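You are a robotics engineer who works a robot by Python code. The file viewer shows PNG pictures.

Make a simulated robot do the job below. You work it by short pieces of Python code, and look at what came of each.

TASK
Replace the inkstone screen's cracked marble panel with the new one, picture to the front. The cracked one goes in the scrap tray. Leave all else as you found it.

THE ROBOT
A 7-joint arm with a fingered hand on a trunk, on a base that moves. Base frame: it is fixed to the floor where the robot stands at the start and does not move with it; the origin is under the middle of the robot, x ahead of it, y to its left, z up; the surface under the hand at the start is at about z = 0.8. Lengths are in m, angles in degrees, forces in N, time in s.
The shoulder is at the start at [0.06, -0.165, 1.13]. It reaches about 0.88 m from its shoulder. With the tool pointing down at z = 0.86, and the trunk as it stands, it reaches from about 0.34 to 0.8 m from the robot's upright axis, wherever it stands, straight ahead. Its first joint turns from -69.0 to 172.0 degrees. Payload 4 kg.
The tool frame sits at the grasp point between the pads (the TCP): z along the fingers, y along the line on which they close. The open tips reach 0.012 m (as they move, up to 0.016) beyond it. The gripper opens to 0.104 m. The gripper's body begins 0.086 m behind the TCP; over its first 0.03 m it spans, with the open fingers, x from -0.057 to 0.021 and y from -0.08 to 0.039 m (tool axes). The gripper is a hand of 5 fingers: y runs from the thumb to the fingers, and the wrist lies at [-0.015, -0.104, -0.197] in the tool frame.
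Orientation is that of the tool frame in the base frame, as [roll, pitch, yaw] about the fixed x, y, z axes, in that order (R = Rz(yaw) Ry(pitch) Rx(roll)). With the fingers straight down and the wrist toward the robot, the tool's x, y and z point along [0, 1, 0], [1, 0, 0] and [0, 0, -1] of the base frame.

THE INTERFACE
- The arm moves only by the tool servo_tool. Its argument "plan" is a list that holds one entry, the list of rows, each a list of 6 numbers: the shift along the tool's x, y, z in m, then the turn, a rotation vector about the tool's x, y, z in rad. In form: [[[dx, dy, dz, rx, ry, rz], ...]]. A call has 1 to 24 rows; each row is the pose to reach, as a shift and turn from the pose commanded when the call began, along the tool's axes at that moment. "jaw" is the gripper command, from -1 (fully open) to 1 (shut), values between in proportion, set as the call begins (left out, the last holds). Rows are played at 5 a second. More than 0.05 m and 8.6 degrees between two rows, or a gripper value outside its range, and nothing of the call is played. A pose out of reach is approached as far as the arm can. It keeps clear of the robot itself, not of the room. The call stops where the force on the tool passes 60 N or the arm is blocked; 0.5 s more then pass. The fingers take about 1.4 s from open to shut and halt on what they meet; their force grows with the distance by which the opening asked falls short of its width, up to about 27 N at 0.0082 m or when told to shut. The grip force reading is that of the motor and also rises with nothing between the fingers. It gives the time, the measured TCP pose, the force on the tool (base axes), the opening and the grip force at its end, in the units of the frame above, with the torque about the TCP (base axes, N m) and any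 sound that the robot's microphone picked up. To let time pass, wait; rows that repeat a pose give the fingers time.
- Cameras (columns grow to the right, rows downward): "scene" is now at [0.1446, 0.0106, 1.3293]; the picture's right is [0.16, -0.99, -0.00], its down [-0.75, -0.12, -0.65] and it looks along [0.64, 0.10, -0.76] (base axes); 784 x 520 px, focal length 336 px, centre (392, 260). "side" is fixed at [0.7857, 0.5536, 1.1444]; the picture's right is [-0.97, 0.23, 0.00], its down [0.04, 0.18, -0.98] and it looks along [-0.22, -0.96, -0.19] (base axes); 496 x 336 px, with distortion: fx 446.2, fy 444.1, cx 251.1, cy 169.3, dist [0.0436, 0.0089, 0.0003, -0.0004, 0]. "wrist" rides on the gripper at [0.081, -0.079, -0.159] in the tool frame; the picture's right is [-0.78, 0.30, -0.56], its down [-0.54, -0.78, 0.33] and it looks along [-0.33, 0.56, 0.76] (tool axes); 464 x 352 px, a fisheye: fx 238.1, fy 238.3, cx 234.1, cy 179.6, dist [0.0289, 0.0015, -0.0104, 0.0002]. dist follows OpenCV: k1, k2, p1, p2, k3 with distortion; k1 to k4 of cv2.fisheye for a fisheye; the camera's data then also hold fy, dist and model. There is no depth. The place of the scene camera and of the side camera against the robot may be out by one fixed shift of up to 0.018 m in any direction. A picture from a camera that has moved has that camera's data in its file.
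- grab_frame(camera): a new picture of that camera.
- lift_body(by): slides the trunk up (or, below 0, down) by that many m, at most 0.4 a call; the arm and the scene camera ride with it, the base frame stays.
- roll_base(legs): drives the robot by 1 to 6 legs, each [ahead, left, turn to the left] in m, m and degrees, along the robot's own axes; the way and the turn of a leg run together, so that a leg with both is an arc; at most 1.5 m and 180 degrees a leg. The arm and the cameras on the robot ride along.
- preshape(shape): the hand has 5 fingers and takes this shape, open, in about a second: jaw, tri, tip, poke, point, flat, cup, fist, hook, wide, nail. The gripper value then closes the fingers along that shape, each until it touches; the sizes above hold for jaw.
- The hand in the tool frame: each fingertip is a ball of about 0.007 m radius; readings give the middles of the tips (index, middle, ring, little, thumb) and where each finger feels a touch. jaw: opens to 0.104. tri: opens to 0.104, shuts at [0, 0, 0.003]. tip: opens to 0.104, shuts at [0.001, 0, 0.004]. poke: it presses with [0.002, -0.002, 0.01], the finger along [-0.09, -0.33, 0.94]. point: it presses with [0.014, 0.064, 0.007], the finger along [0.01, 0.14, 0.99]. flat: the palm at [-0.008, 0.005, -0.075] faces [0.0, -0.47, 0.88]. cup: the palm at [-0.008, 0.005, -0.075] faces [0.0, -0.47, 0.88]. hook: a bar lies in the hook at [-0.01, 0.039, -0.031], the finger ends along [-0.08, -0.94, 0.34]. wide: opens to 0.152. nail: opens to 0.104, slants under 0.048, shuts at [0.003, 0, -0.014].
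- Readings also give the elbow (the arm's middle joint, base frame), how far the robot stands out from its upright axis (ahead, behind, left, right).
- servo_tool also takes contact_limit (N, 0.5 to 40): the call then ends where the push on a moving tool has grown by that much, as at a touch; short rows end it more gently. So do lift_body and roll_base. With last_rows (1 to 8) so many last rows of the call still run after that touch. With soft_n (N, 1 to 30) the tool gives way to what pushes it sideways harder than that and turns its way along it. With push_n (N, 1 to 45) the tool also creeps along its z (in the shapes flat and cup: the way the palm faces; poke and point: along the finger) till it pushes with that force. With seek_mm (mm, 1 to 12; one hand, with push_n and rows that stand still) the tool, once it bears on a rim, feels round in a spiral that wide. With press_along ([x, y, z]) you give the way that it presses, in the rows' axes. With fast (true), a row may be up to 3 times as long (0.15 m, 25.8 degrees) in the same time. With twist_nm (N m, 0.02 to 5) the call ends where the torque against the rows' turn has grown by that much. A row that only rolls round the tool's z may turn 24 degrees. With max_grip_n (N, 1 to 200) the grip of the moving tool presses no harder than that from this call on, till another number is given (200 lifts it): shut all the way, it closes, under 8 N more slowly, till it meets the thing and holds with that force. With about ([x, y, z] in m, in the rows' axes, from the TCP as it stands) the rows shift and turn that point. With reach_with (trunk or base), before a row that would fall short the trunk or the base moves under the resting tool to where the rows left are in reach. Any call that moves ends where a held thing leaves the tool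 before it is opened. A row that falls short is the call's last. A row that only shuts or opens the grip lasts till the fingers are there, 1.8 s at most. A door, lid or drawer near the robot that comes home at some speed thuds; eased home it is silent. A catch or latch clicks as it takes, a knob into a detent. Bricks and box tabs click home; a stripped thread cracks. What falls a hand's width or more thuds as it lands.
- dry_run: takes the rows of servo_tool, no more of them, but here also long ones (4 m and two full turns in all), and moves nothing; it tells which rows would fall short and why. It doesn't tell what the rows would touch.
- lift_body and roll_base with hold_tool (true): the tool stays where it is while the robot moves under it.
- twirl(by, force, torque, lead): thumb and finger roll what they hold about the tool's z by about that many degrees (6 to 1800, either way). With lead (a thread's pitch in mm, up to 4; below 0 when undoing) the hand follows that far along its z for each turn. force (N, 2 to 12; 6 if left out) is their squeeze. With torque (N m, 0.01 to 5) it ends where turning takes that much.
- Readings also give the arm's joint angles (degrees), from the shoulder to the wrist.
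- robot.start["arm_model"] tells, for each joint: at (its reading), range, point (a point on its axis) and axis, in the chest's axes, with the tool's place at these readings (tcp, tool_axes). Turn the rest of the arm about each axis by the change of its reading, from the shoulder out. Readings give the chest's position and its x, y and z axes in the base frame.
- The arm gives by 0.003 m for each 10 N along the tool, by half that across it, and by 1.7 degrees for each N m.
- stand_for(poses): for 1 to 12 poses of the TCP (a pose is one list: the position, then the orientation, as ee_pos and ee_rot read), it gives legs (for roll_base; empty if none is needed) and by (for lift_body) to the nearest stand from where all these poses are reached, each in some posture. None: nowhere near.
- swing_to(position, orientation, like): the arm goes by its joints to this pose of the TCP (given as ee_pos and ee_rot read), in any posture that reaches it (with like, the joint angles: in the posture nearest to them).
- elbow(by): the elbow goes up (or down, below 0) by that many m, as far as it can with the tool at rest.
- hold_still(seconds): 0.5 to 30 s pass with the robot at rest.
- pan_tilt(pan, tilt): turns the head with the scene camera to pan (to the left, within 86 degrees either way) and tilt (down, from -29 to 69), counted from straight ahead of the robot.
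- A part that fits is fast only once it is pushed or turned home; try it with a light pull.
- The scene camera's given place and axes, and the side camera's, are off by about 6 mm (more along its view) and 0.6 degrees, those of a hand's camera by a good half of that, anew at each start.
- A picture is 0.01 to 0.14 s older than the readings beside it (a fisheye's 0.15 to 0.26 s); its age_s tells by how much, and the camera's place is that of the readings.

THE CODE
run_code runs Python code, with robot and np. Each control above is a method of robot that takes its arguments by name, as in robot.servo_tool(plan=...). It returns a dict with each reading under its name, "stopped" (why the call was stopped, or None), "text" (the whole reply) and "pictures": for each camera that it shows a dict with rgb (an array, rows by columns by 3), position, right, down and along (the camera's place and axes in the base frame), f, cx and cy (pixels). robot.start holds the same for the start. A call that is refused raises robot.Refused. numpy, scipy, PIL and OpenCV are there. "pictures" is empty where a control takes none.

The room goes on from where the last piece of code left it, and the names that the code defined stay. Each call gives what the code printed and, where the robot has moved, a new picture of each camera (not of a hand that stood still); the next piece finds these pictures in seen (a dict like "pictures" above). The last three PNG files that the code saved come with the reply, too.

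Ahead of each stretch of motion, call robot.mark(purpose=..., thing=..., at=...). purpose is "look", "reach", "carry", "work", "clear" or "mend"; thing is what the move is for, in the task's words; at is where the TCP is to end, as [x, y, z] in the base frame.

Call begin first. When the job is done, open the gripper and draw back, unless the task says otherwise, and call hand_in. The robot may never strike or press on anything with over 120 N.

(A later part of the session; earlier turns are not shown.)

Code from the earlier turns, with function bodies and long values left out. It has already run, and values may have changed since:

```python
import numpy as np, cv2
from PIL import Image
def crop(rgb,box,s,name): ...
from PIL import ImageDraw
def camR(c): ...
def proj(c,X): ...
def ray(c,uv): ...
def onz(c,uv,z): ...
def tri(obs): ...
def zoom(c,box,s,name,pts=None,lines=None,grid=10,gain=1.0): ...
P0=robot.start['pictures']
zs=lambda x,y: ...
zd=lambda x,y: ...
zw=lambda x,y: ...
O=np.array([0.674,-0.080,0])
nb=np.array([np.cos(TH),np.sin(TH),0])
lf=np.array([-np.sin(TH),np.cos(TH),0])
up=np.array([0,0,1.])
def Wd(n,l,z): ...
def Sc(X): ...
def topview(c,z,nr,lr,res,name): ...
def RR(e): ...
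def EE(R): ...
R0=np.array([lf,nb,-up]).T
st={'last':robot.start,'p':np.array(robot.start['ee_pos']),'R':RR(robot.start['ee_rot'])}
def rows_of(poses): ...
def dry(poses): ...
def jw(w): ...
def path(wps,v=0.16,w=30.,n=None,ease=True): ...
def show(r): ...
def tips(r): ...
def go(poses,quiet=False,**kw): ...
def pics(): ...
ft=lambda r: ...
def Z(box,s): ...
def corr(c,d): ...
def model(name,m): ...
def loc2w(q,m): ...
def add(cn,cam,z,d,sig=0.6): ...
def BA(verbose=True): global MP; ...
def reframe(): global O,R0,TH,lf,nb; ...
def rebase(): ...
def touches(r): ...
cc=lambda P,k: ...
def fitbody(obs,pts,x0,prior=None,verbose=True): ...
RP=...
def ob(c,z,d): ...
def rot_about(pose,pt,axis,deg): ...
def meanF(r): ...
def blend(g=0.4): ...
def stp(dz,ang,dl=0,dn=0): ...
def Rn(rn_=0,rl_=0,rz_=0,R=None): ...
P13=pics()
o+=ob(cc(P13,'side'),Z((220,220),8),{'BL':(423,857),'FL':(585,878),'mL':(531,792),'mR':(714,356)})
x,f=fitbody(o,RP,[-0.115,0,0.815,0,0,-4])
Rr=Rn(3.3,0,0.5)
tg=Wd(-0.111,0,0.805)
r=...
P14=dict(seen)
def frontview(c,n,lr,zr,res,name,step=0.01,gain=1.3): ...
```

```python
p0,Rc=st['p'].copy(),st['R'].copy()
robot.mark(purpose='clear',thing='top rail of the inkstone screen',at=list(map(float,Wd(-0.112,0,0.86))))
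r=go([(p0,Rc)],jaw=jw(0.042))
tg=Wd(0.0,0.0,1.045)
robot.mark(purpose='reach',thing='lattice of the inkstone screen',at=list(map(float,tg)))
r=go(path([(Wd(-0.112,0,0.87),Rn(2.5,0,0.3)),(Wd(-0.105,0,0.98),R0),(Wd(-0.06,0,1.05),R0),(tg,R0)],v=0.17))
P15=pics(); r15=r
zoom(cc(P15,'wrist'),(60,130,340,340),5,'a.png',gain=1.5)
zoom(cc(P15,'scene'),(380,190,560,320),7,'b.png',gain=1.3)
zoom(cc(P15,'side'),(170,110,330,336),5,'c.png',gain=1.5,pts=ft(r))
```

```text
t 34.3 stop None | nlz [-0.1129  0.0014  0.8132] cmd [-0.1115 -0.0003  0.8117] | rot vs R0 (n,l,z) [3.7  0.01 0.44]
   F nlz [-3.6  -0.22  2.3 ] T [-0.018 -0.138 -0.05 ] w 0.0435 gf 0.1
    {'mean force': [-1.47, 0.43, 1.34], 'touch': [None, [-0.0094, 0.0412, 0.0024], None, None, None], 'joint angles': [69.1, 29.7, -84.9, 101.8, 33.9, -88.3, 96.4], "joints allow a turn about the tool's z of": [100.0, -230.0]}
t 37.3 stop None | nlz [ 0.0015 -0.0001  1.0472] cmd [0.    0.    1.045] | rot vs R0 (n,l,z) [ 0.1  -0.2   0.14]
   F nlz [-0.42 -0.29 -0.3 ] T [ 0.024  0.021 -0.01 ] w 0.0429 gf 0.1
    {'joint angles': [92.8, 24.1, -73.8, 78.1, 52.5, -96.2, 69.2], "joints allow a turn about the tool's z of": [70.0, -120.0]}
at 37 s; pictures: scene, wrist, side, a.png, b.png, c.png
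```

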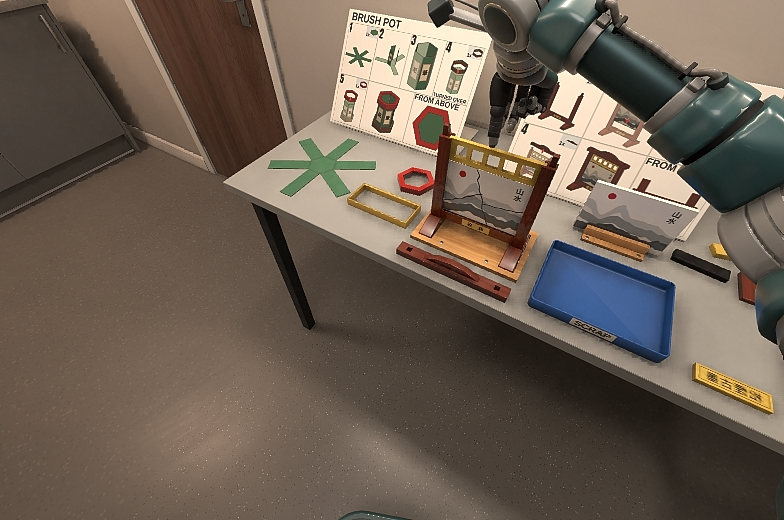

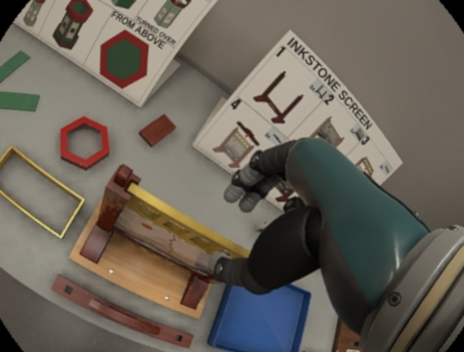

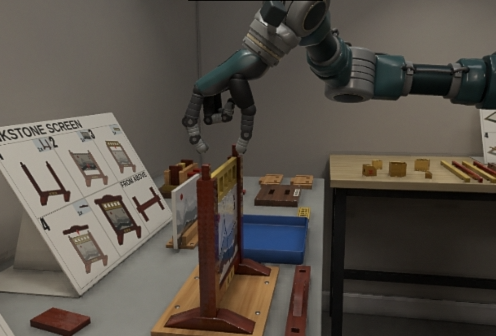

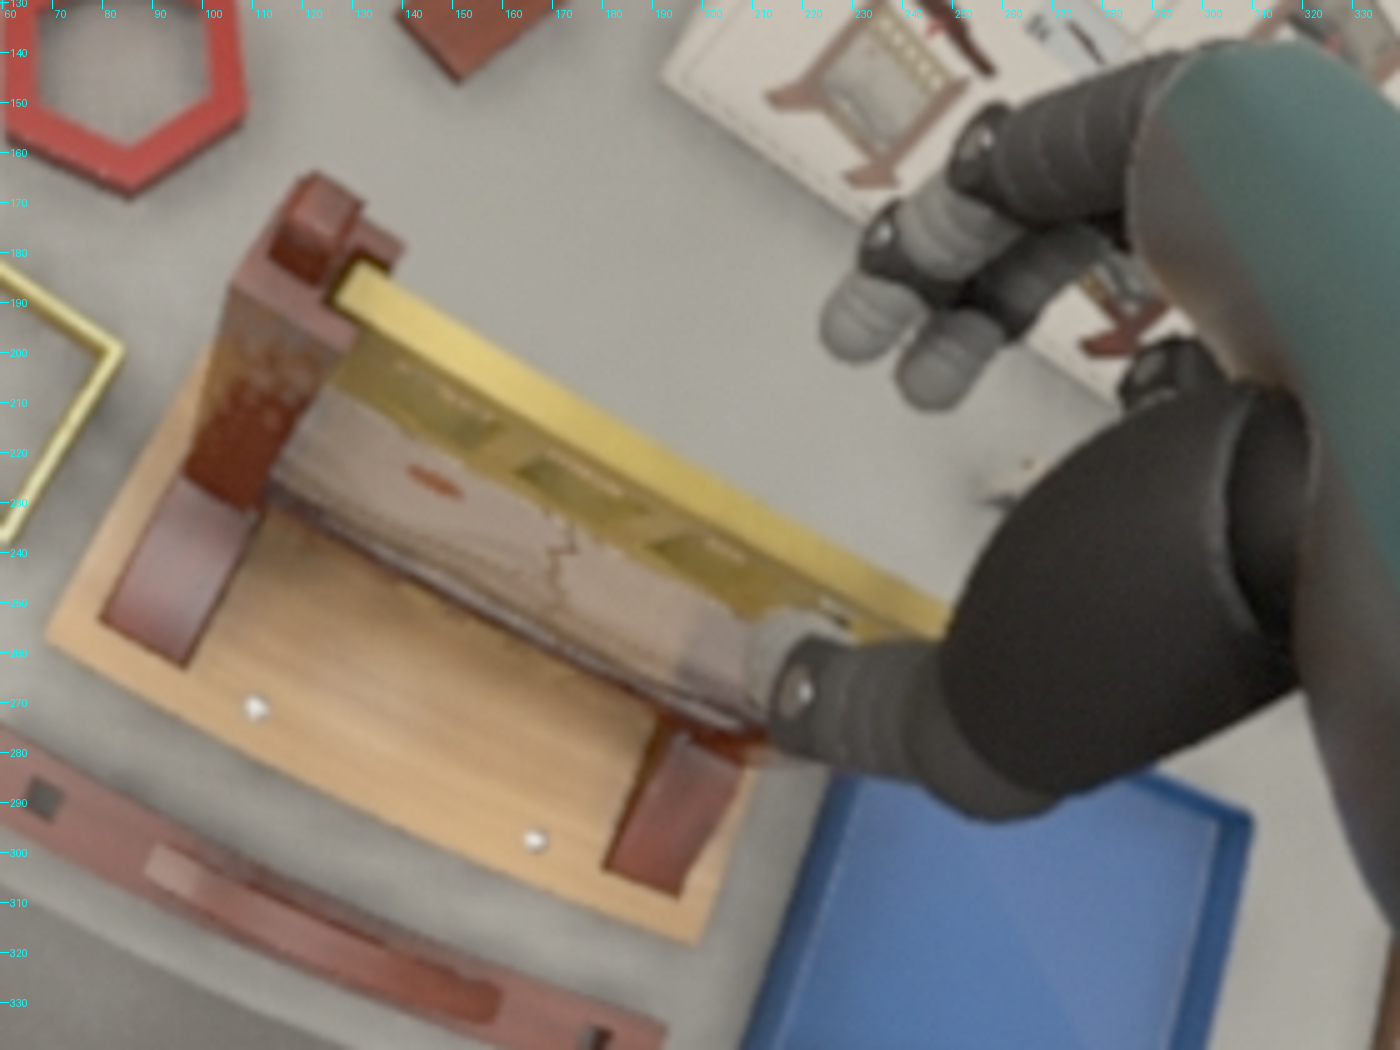

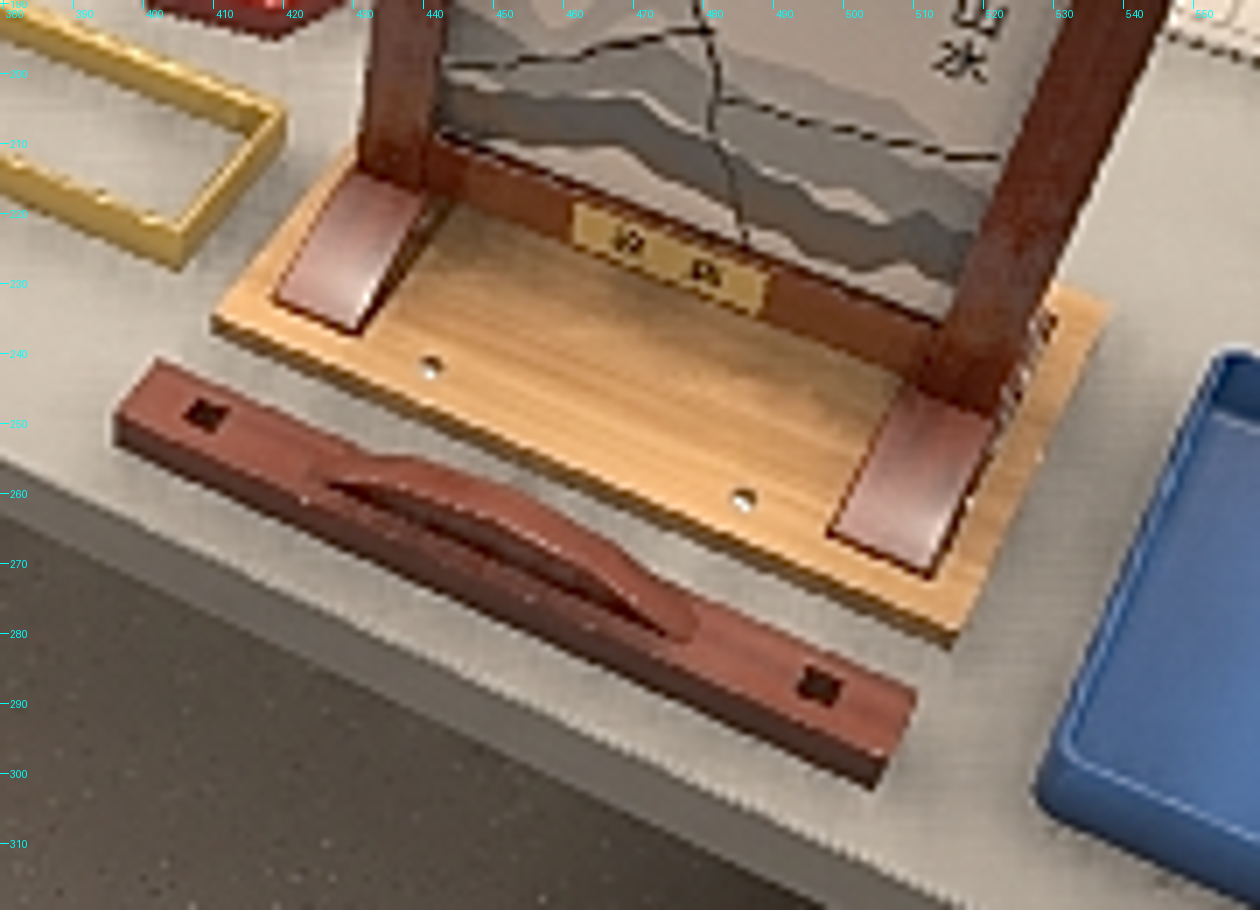

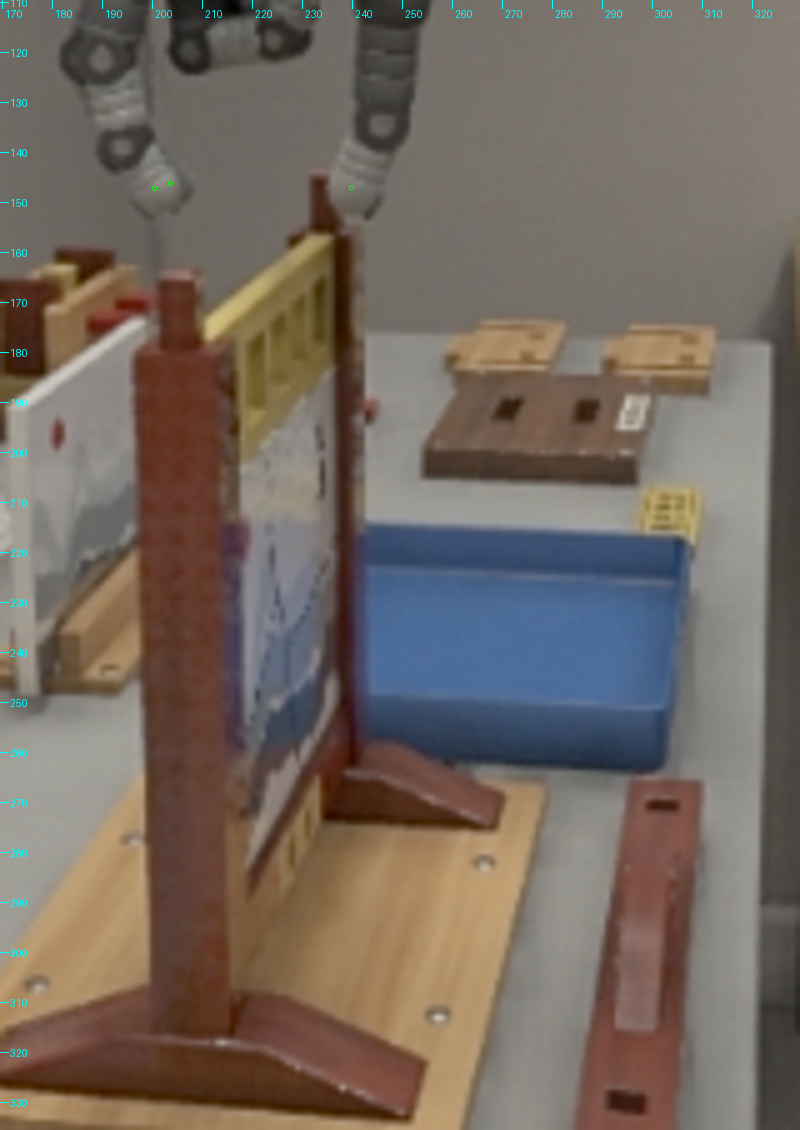

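```python
def topzoom(c,z,nr,lr,res,name,step=0.005,gain=1.4):
    ns=np.arange(nr[1],nr[0],-res); ls=np.arange(lr[1],lr[0],-res)
    N,L=np.meshgrid(ns,ls,indexing='ij')
    X=O+N[...,None]*nb+L[...,None]*lf+z*up
    uv=proj(c,X.reshape(-1,3)).reshape(*N.shape,2).astype(np.float32)
    rgb=(255*(c['rgb']/255.)**(1/gain)).astype(np.uint8)
    im=Image.fromarray(cv2.remap(rgb,uv[...,0],uv[...,1],cv2.INTER_CUBIC)); d=ImageDraw.Draw(im)
    for n in np.arange(np.ceil(nr[0]/step)*step,nr[1],step):
        y=(nr[1]-n)/res; d.text((0,y-5),'%.3f'%n,fill=(0,255,255))
        for l in np.arange(np.ceil(lr[0]/step)*step,lr[1],step):
            x=(lr[1]-l)/res; d.line([x-2,y,x+2,y],fill=(0,255,255)); d.line([x,y-2,x,y+2],fill=(0,255,255))
    for l in np.arange(np.ceil(lr[0]/step)*step,lr[1],step):
        d.text(((lr[1]-l)/res-12,0),'%.3f'%l,fill=(0,255,255))
    im.save(name)
def avgpic(cam,n=6):
    fr=[robot.grab_frame(camera=cam)['pictures'][cam] for _ in range(n)]
    c=dict(fr[-1]); c['rgb']=np.mean([f['rgb'].astype(float) for f in fr],axis=0).round().astype(np.uint8); return c
P15['wrist']=avgpic('wrist')
topzoom(cc(P15,'wrist'),1.0155,(-0.025,0.025),(0.05,0.115),0.00006,'a.png')
topzoom(cc(P15,'wrist'),1.0155,(-0.025,0.025),(-0.08,0.115),0.00014,'b.png',step=0.01)
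```

```text
at 37 s; pictures: a.png, b.png
```

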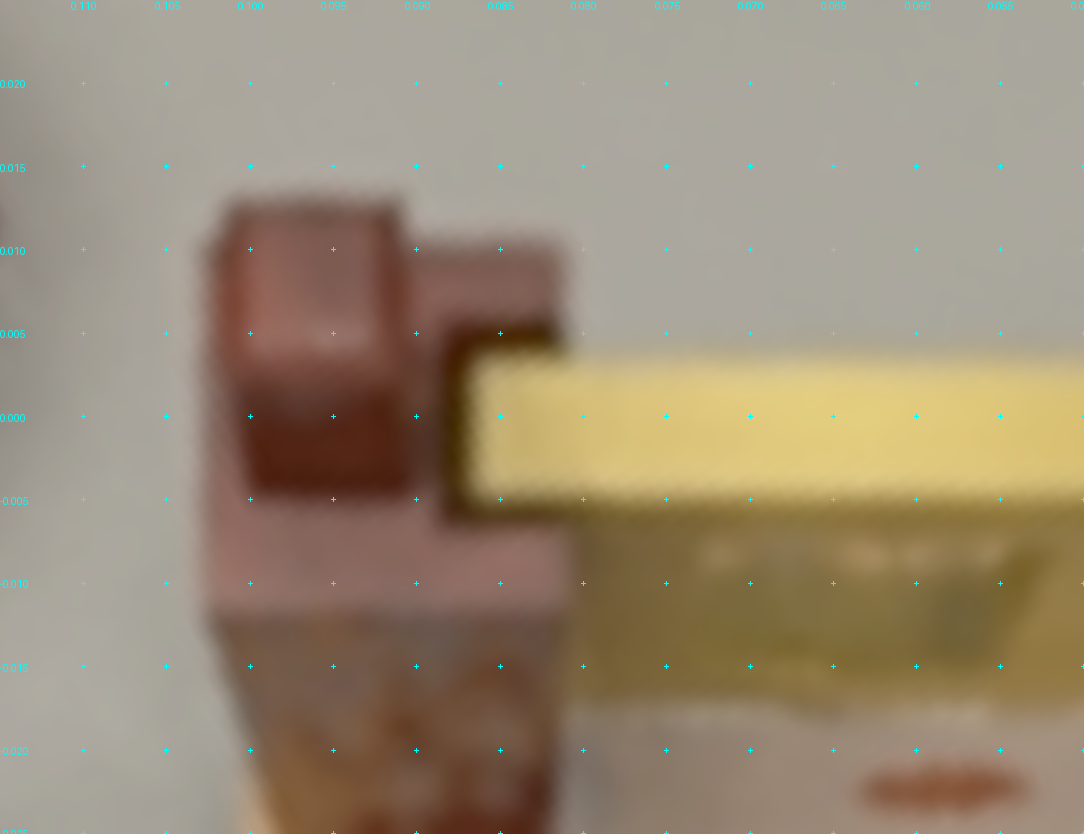

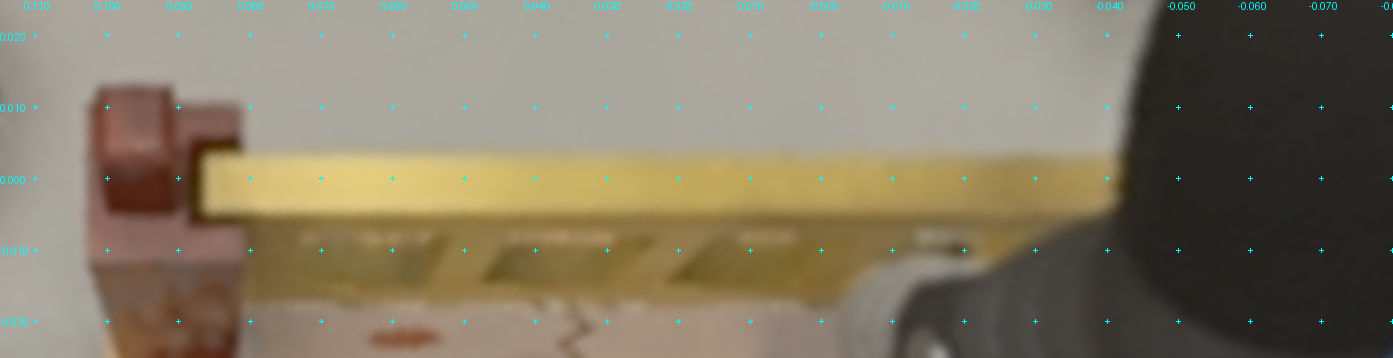

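```python
blend(0.6)
tgt=Wd(0.0,0.0005,1.013)
robot.mark(purpose='reach',thing='lattice of the inkstone screen',at=list(map(float,tgt)))
r=go(path([(tgt,R0)],v=0.05),jaw=jw(0.026))
r=go([(tgt,R0)]*3,jaw=1.0,max_grip_n=10)
print(meanF(r),touches(r),r['fingertips'])
P16=pics(); r16=r
zoom(cc(P16,'side'),(170,110,270,210),10,'c.png',gain=1.5,pts=ft(r))
```

```text
t 38.7 stop None | nlz [-0.0015  0.0015  1.0119] cmd [-0.      0.0005  1.013 ] | rot vs R0 (n,l,z) [-0.3   0.4   0.14]
   F nlz [-0.22 -1.29 -0.7 ] T [-0.009 -0.004 -0.01 ] w 0.0277 gf 0.0
    {'joint angles': [89.4, 24.6, -74.6, 79.7, 50.6, -94.6, 71.0], "joints allow a turn about the tool's z of": [80.0, -120.0]}
t 40.9 stop None | nlz [-0.0014  0.0014  1.0123] cmd [-0.      0.0005  1.013 ] | rot vs R0 (n,l,z) [-0.2   0.4   0.14]
   F nlz [0.   0.76 0.6 ] T [-0.018 -0.008 -0.02 ] w 0.0034 gf 9.9
    {'mean force': [0.15, 0.07, 0.11], 'touch': [[0.0086, 0.0048, 0.0038], [-0.0083, 0.0057, 0.0038], None, None, [0.0007, -0.0037, 0.0032]], 'joint angles': [89.4, 24.6, -74.5, 79.7, 50.6, -94.6, 71.0], "joints allow a turn about the tool's z of": [80.0, -120.0]}
[0.11 0.12 0.11] [array([0.0034, 0.01  , 1.0084]), array([ 0.0043, -0.0069,  1.0085]), None, None, array([-0.0051,  0.0021,  1.0091])] [[0.0093, 0.0099, 0.0038], [-0.0091, 0.0102, 0.0039], [-0.025, -0.0071, -0.0628], [-0.0358, -0.0072, -0.0675], [-0.0001, -0.0085, 0.0029]]
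at 41 s; pictures: scene, wrist, side, c.png
```

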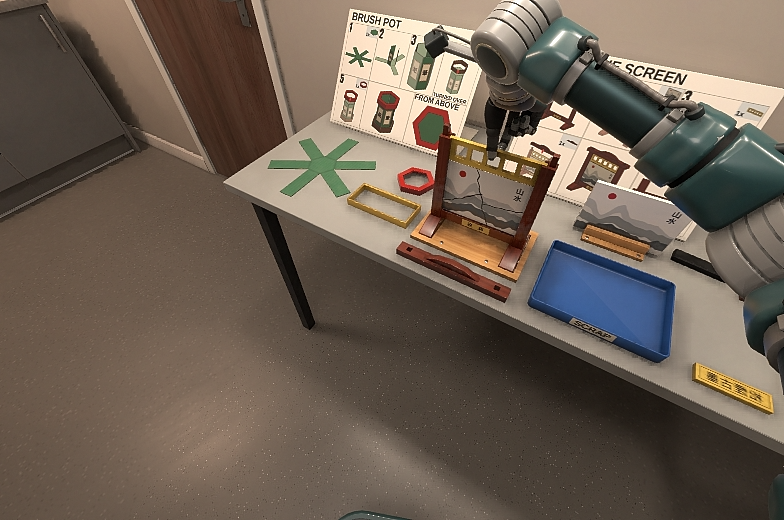

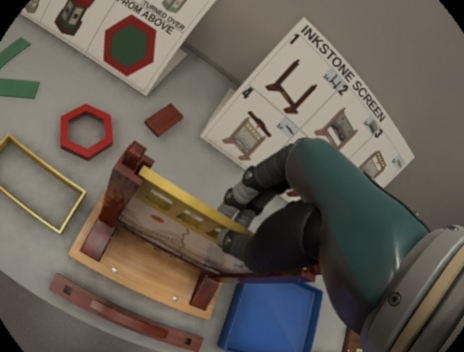

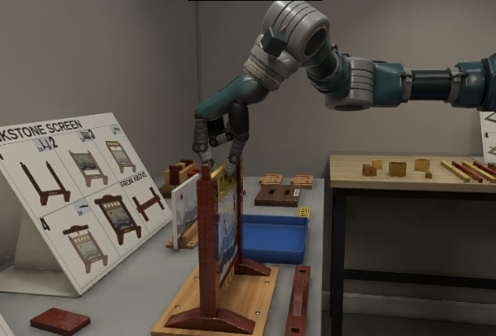

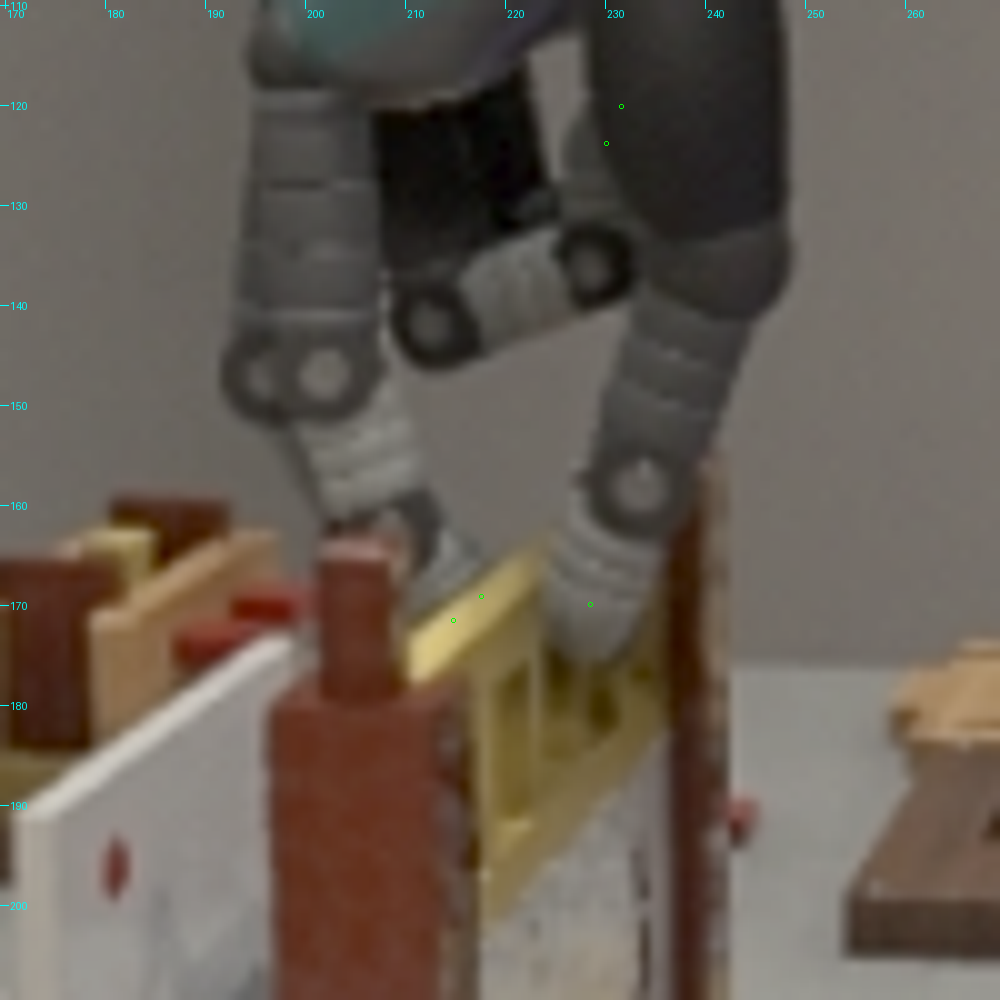

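```python
LAT_SEAT=(np.array(r['ee_pos']),RR(r['ee_rot']))
p0=st['p'].copy()
robot.mark(purpose='work',thing='lattice of the inkstone screen',at=list(map(float,p0+up*0.072)))
r=go([(p0+up*d,R0) for d in (0.003,0.008,0.014,0.02,0.028,0.036,0.044,0.052,0.06,0.067,0.072)],contact_limit=3)
print(touches(r),r['fingertips'])
P17=pics(); r17=r
zoom(cc(P17,'wrist'),(80,110,330,300),5.5,'a.png',gain=1.5)
zoom(cc(P17,'scene'),(420,85,590,200),8,'b.png',gain=1.3)
zoom(cc(P17,'side'),(170,95,270,200),10,'c.png',gain=1.5,pts=ft(r))
```

```text
t 44.3 stop None | nlz [-0.0003  0.0029  1.0835] cmd [-0.      0.0005  1.085 ] | rot vs R0 (n,l,z) [-0.3   0.4   0.14]
   F nlz [ 0.01  0.22 -1.2 ] T [-0.032 -0.002  0.01 ] w 0.0029 gf 10.4
    {'touch': [[0.0083, 0.0037, 0.0038], [-0.0091, 0.0048, 0.0039], None, None, [-0.0001, -0.0034, 0.0032]], 'joint angles': [96.0, 22.3, -72.1, 75.0, 54.1, -99.0, 66.7], "joints allow a turn about the tool's z of": [70.0, -110.0]}
[array([0.0034, 0.0112, 1.0796]), array([ 0.0045, -0.0062,  1.0796]), None, None, array([-0.0037,  0.0028,  1.0803])] [[0.0093, 0.0099, 0.0038], [-0.0091, 0.0102, 0.0039], [-0.0247, -0.0036, -0.0659], [-0.0371, -0.0063, -0.0711], [-0.0002, -0.0091, 0.0027]]
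at 44 s; pictures: scene, wrist, side, a.png, b.png, c.png
```

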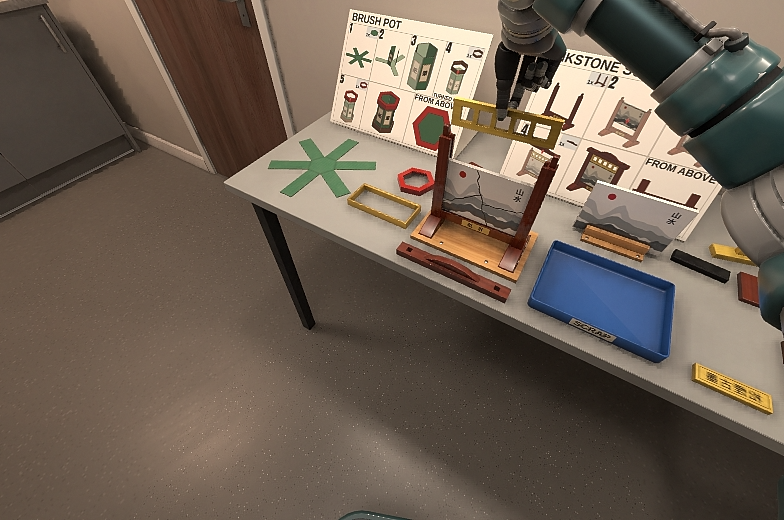

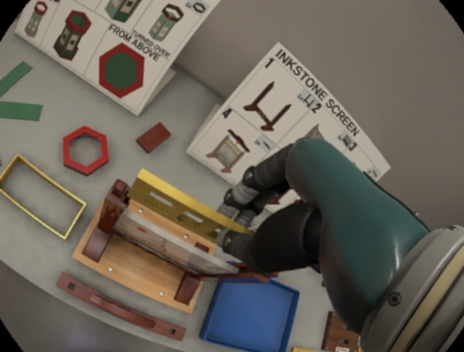

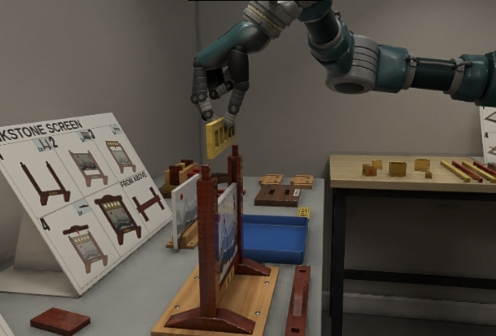

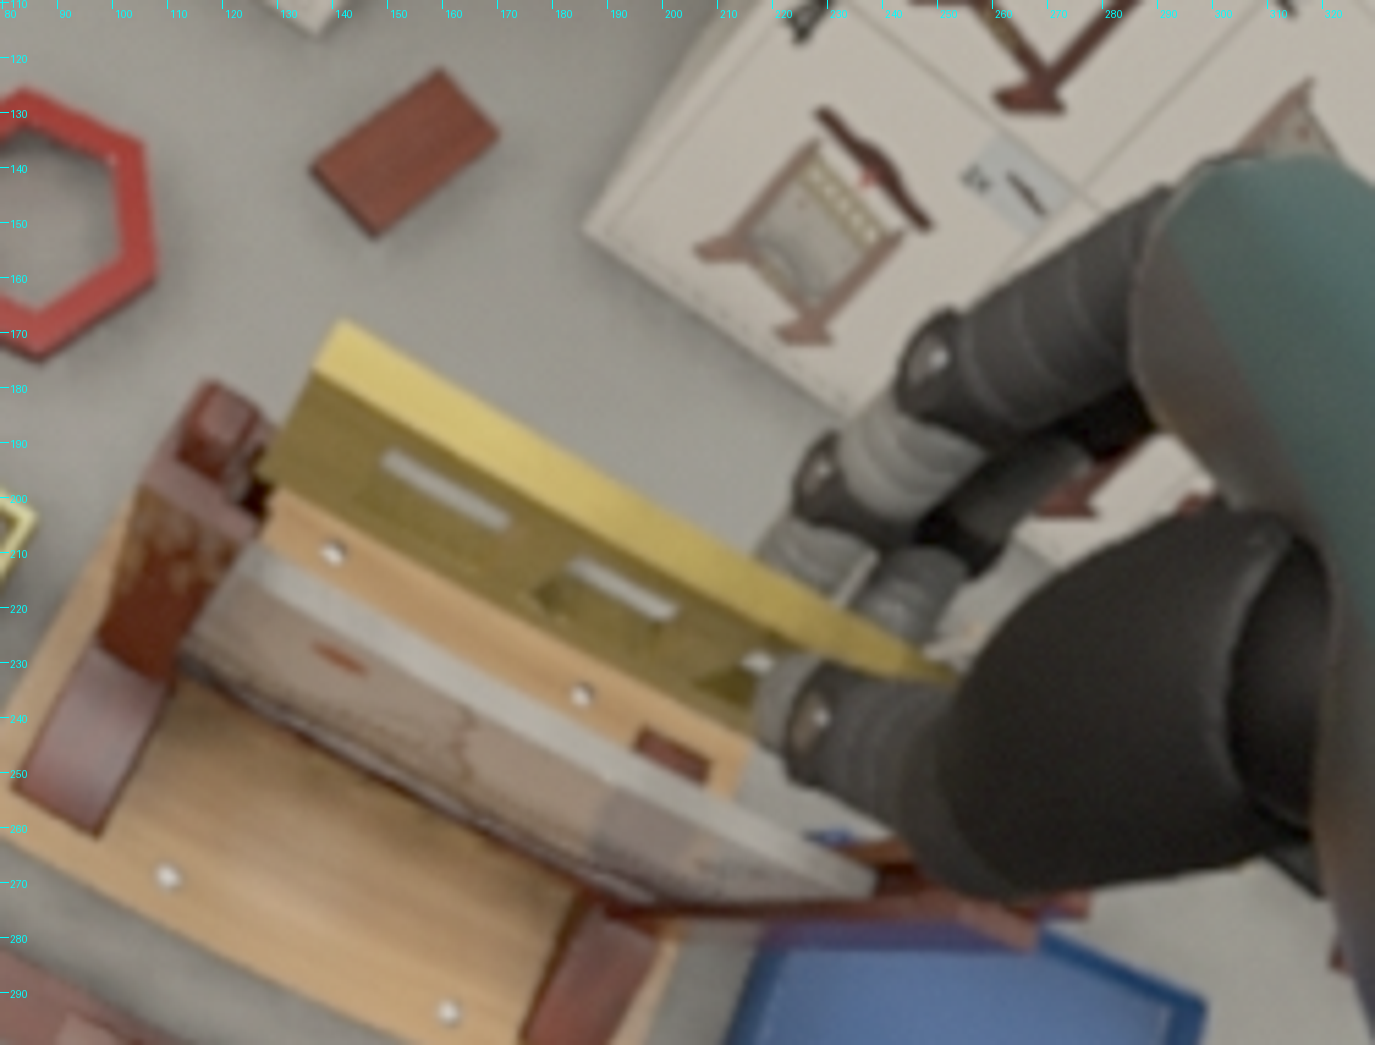

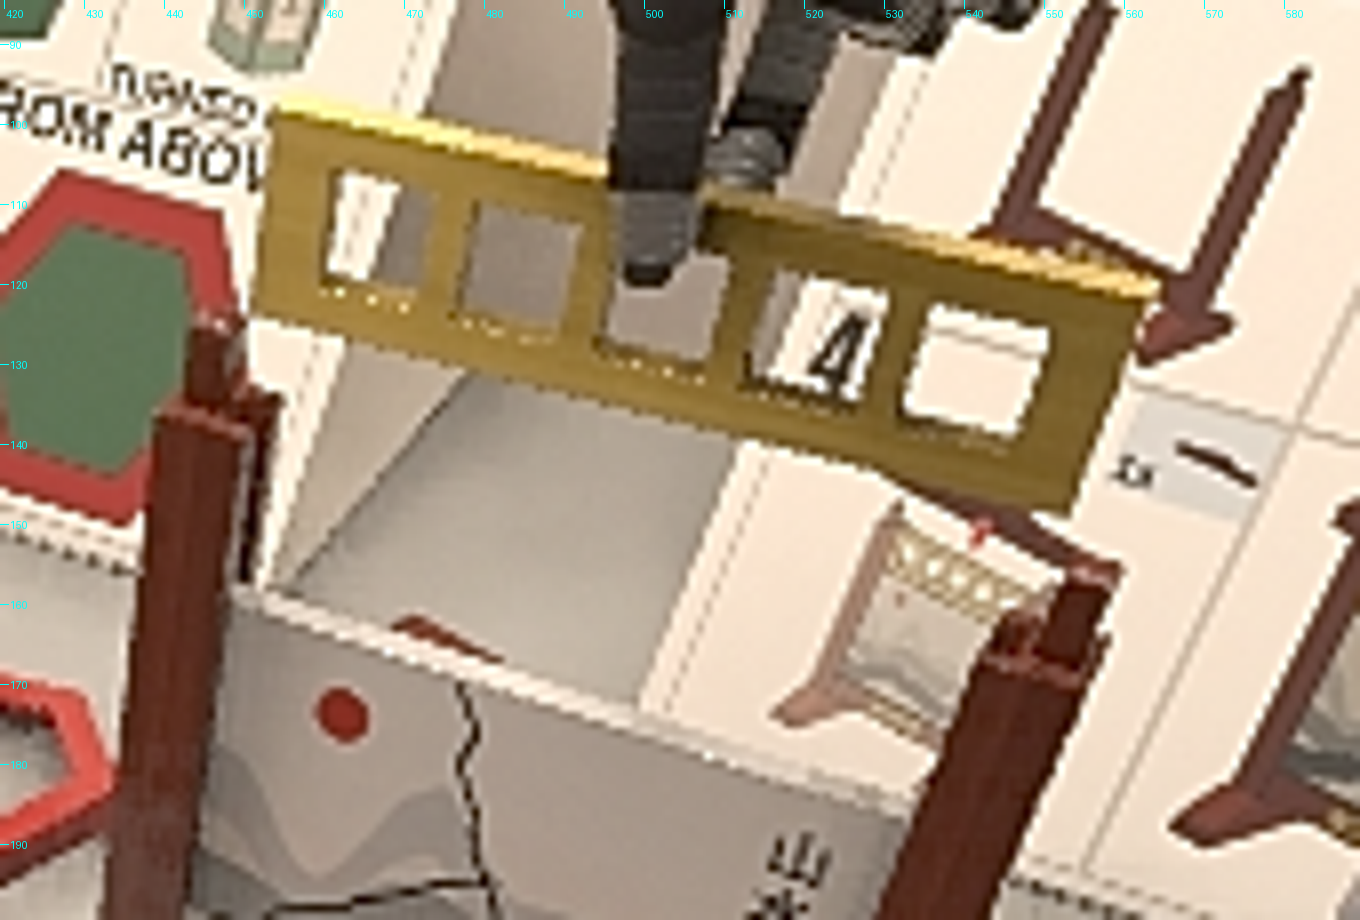

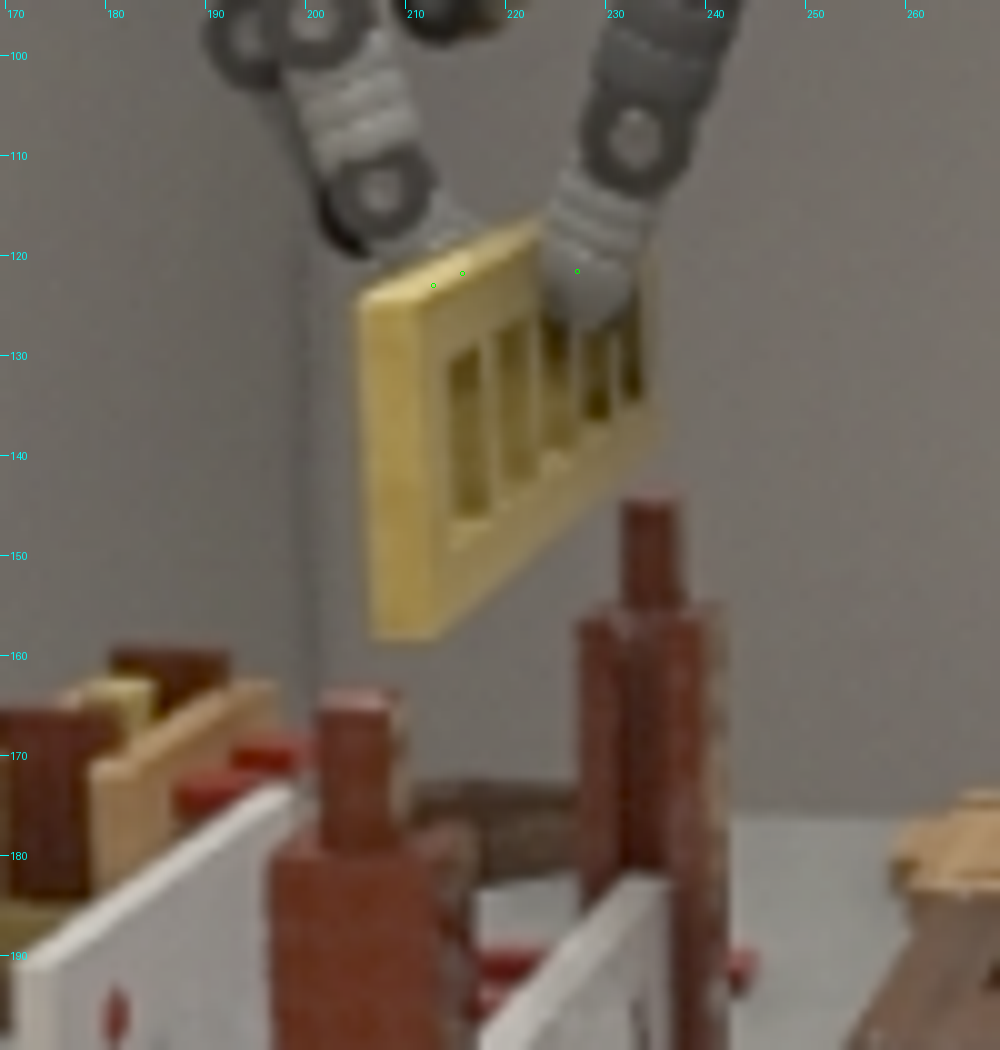

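```python
lt,ll,lh=0.004,0.0865,0.044
LP={'FL':(-lt,ll,lh),'BL':(lt,ll,lh),'FR':(-lt,-ll,lh),'BR':(lt,-ll,lh),'FLb':(-lt,ll,0),'BLb':(lt,ll,0),'FRb':(-lt,-ll,0),'BRb':(lt,-ll,0)}
o=ob(cc(P17,'wrist'),Z((80,110),5.5),{'FL':(310,369),'BL':(343,317),'FLb':(256,473)})
o+=ob(cc(P17,'scene'),Z((420,85),8),{'FL':(270,113),'FLb':(250,314),'FR':(1147,300),'BR':(1160,286),'FRb':(1068,516)})
o+=ob(cc(P17,'side'),Z((170,95),10),{'BL':(357,301),'FL':(420,301),'BLb':(372,638),'FLb':(436,638)})
x,f=fitbody(o,LP,[0,0,1.04,0,0,0]); xl17=x
blend(0.5)
LATP=Wd(-0.10,0.23,0.8415)
robot.mark(purpose='carry',thing='lattice of the inkstone screen',at=list(map(float,LATP)))
r=go(path([(Wd(-0.055,0.025,1.083),R0),(Wd(-0.097,0.16,0.99),R0),(Wd(-0.10,0.228,0.90),R0),(Wd(-0.10,0.23,0.853),R0)],v=0.16))
P18=pics(); r18=r
zoom(cc(P18,'wrist'),(80,110,330,300),5.5,'a.png',gain=1.5)
zoom(cc(P18,'scene'),(300,150,470,280),8,'b.png',gain=1.3)
```

```text
pose [-0.0013  0.0014  1.0427 -1.0195  0.9616  2.026 ] sd [0.002  0.0005 0.001  0.6491 0.5818 1.3589]
[[0.8, 0.3], [-0.1, 0.8], [0.4, 0.3], [-1.4, -1.0], [-2.0, 0.1], [0.1, -0.2], [-0.4, -0.7], [-0.6, 0.4], [-0.3, -0.3], [-0.4, -0.3], [-0.2, 0.3], [-0.5, 0.3]]
t 48.6 stop None | nlz [-0.1004  0.2304  0.8529] cmd [-0.1    0.23   0.853] | rot vs R0 (n,l,z) [ 0.   -0.    0.14]
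   F nlz [-0.16 -0.39 -0.3 ] T [ 0.004 -0.009  0.   ] w 0.0024 gf 10.1
    {'touch': [[0.0077, 0.0046, 0.0039], [-0.0092, 0.0039, 0.0024], None, None, [0.0001, -0.0034, 0.0028]], 'joint angles': [81.6, -14.8, -90.1, 42.3, 45.7, -80.3, 85.0], "joints allow a turn about the tool's z of": [10.0, -100.0]}
at 49 s; pictures: scene, wrist, side, a.png, b.png
```

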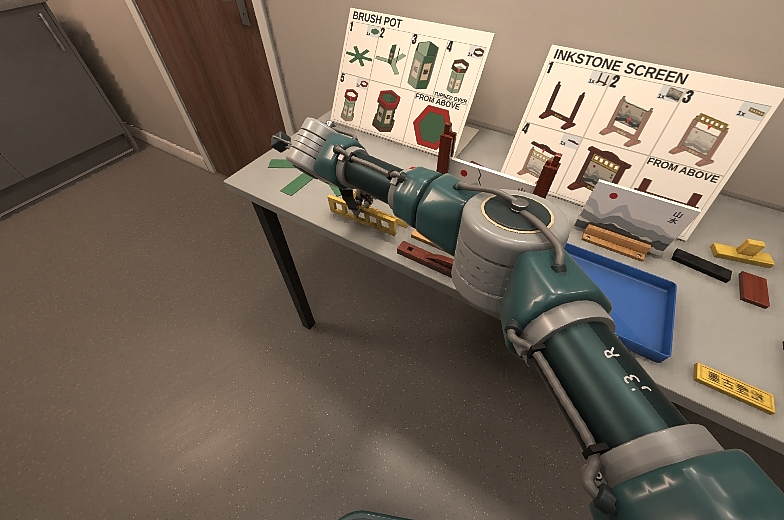

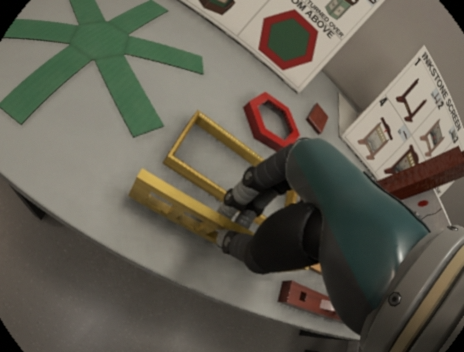

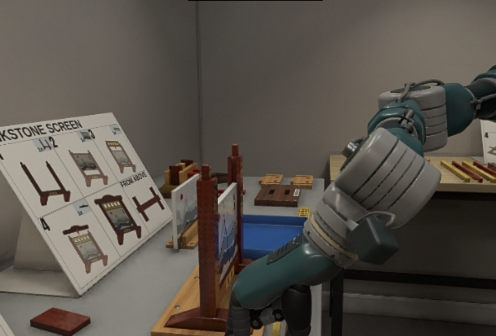

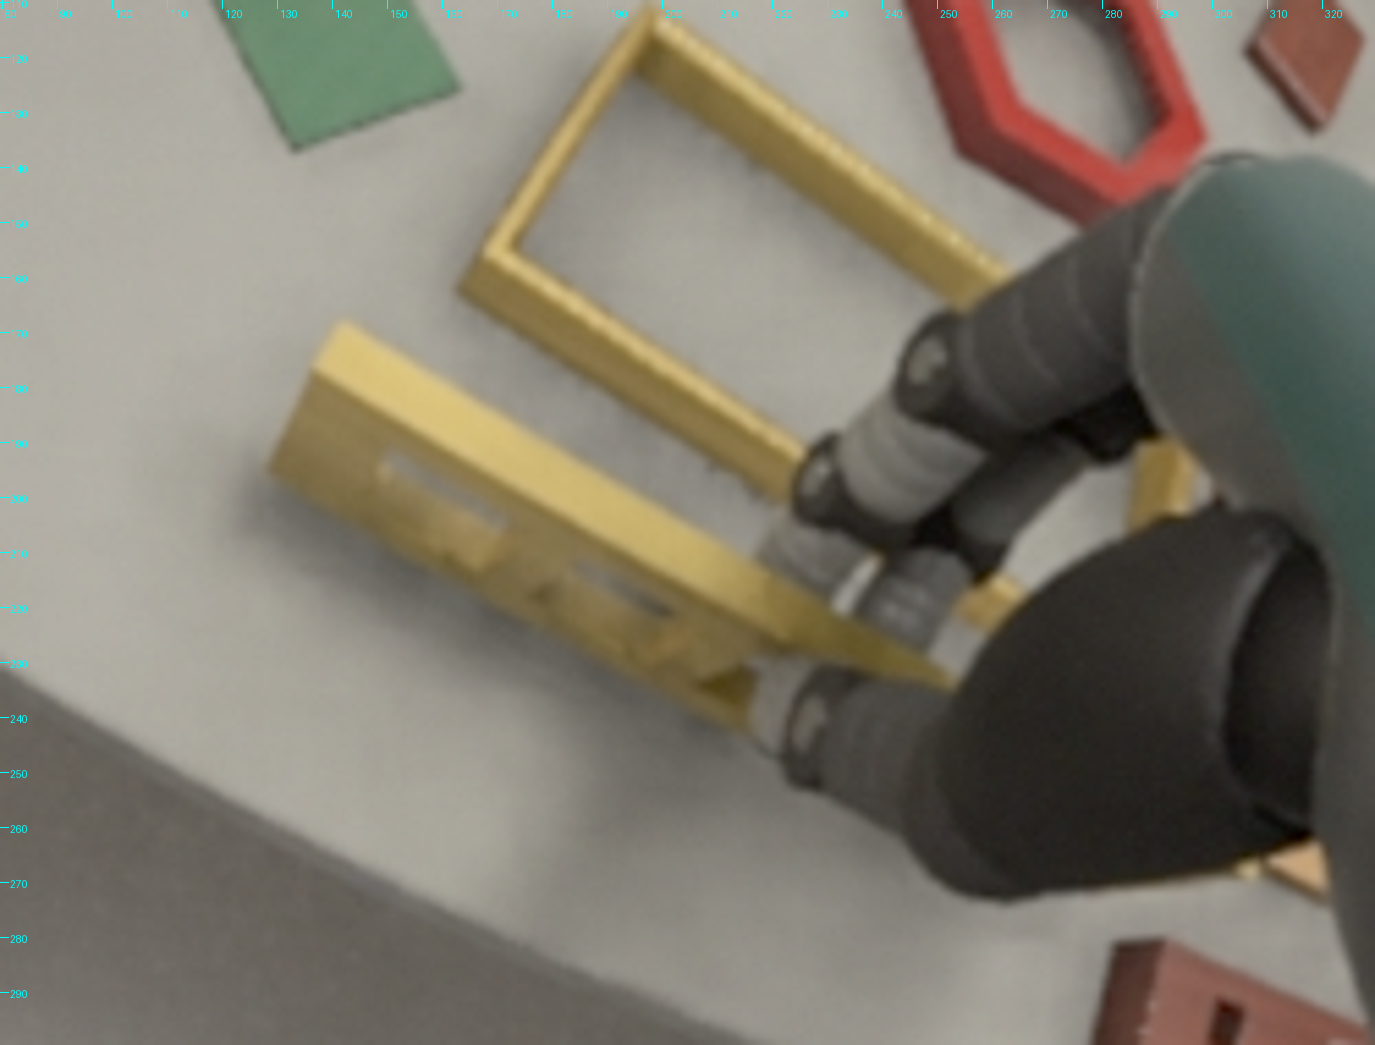

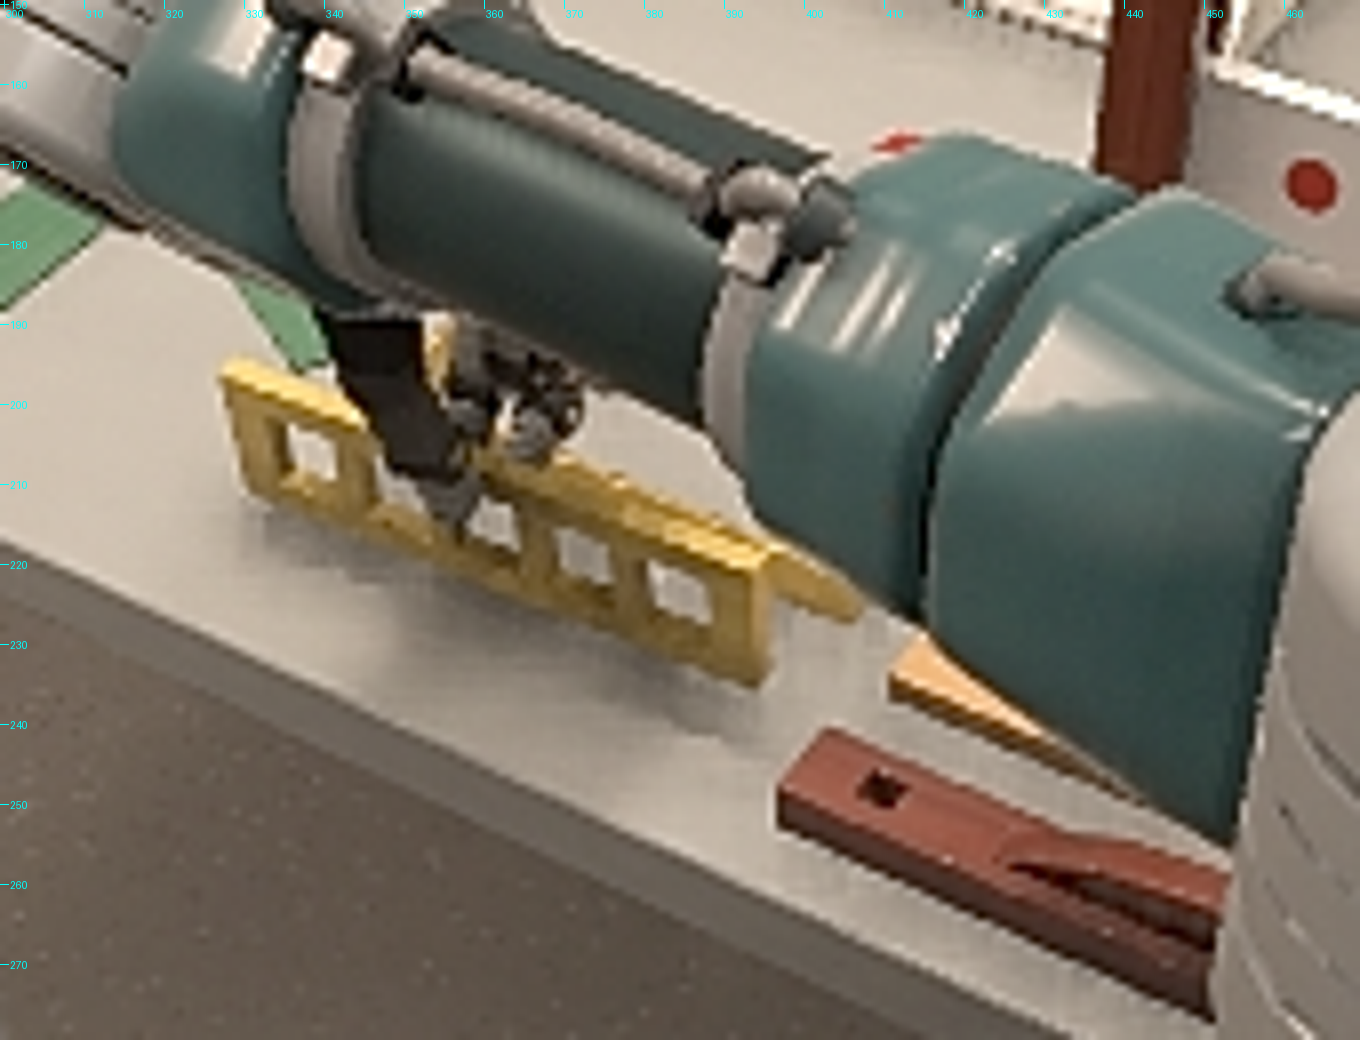

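```python
r=go([(Wd(-0.10,0.23,z),R0) for z in (0.849,0.846,0.8435,0.8415,0.840,0.8385,0.837)],contact_limit=2)
print(touches(r),r['fingertips'])
P19=pics(); r19=r
zoom(cc(P19,'wrist'),(80,110,330,300),5.5,'a.png',gain=1.5)
zoom(cc(P19,'scene'),(300,150,470,280),8,'b.png',gain=1.3)
```

```text
t 50.3 stop stopped in row 6: the force on the tool changed by as much as was asked; the commanded pose now lies on the row's line, as far along as the tool got | nlz [-0.1012  0.2297  0.8416] cmd [-0.1012  0.2297  0.8416] | rot vs R0 (n,l,z) [0.1  0.   0.14]
   F nlz [0.13 0.71 0.3 ] T [0.032 0.002 0.02 ] w 0.0024 gf 10.4
    {'touch': [[0.0082, 0.0038, 0.0041], [-0.0088, 0.0036, 0.0029], None, None, [0.0002, -0.0038, 0.0029]], 'joint angles': [80.5, -14.7, -90.3, 42.2, 44.9, -79.7, 85.5], "joints allow a turn about the tool's z of": [10.0, -100.0], 'stopped in row 6': "the force on the tool changed by as much as was asked; the commanded pose now lies on the row's line, as far along as the tool got"}
[array([-0.0975,  0.2379,  0.8375]), array([-0.0976,  0.2209,  0.8387]), None, None, array([-0.105 ,  0.2299,  0.8387])] [[0.0083, 0.0082, 0.0035], [-0.0098, 0.0082, 0.0027], [-0.0247, -0.0036, -0.0659], [-0.0371, -0.0063, -0.0711], [-0.0002, -0.0091, 0.0027]]
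at 50 s; pictures: scene, wrist, side, a.png, b.png
```

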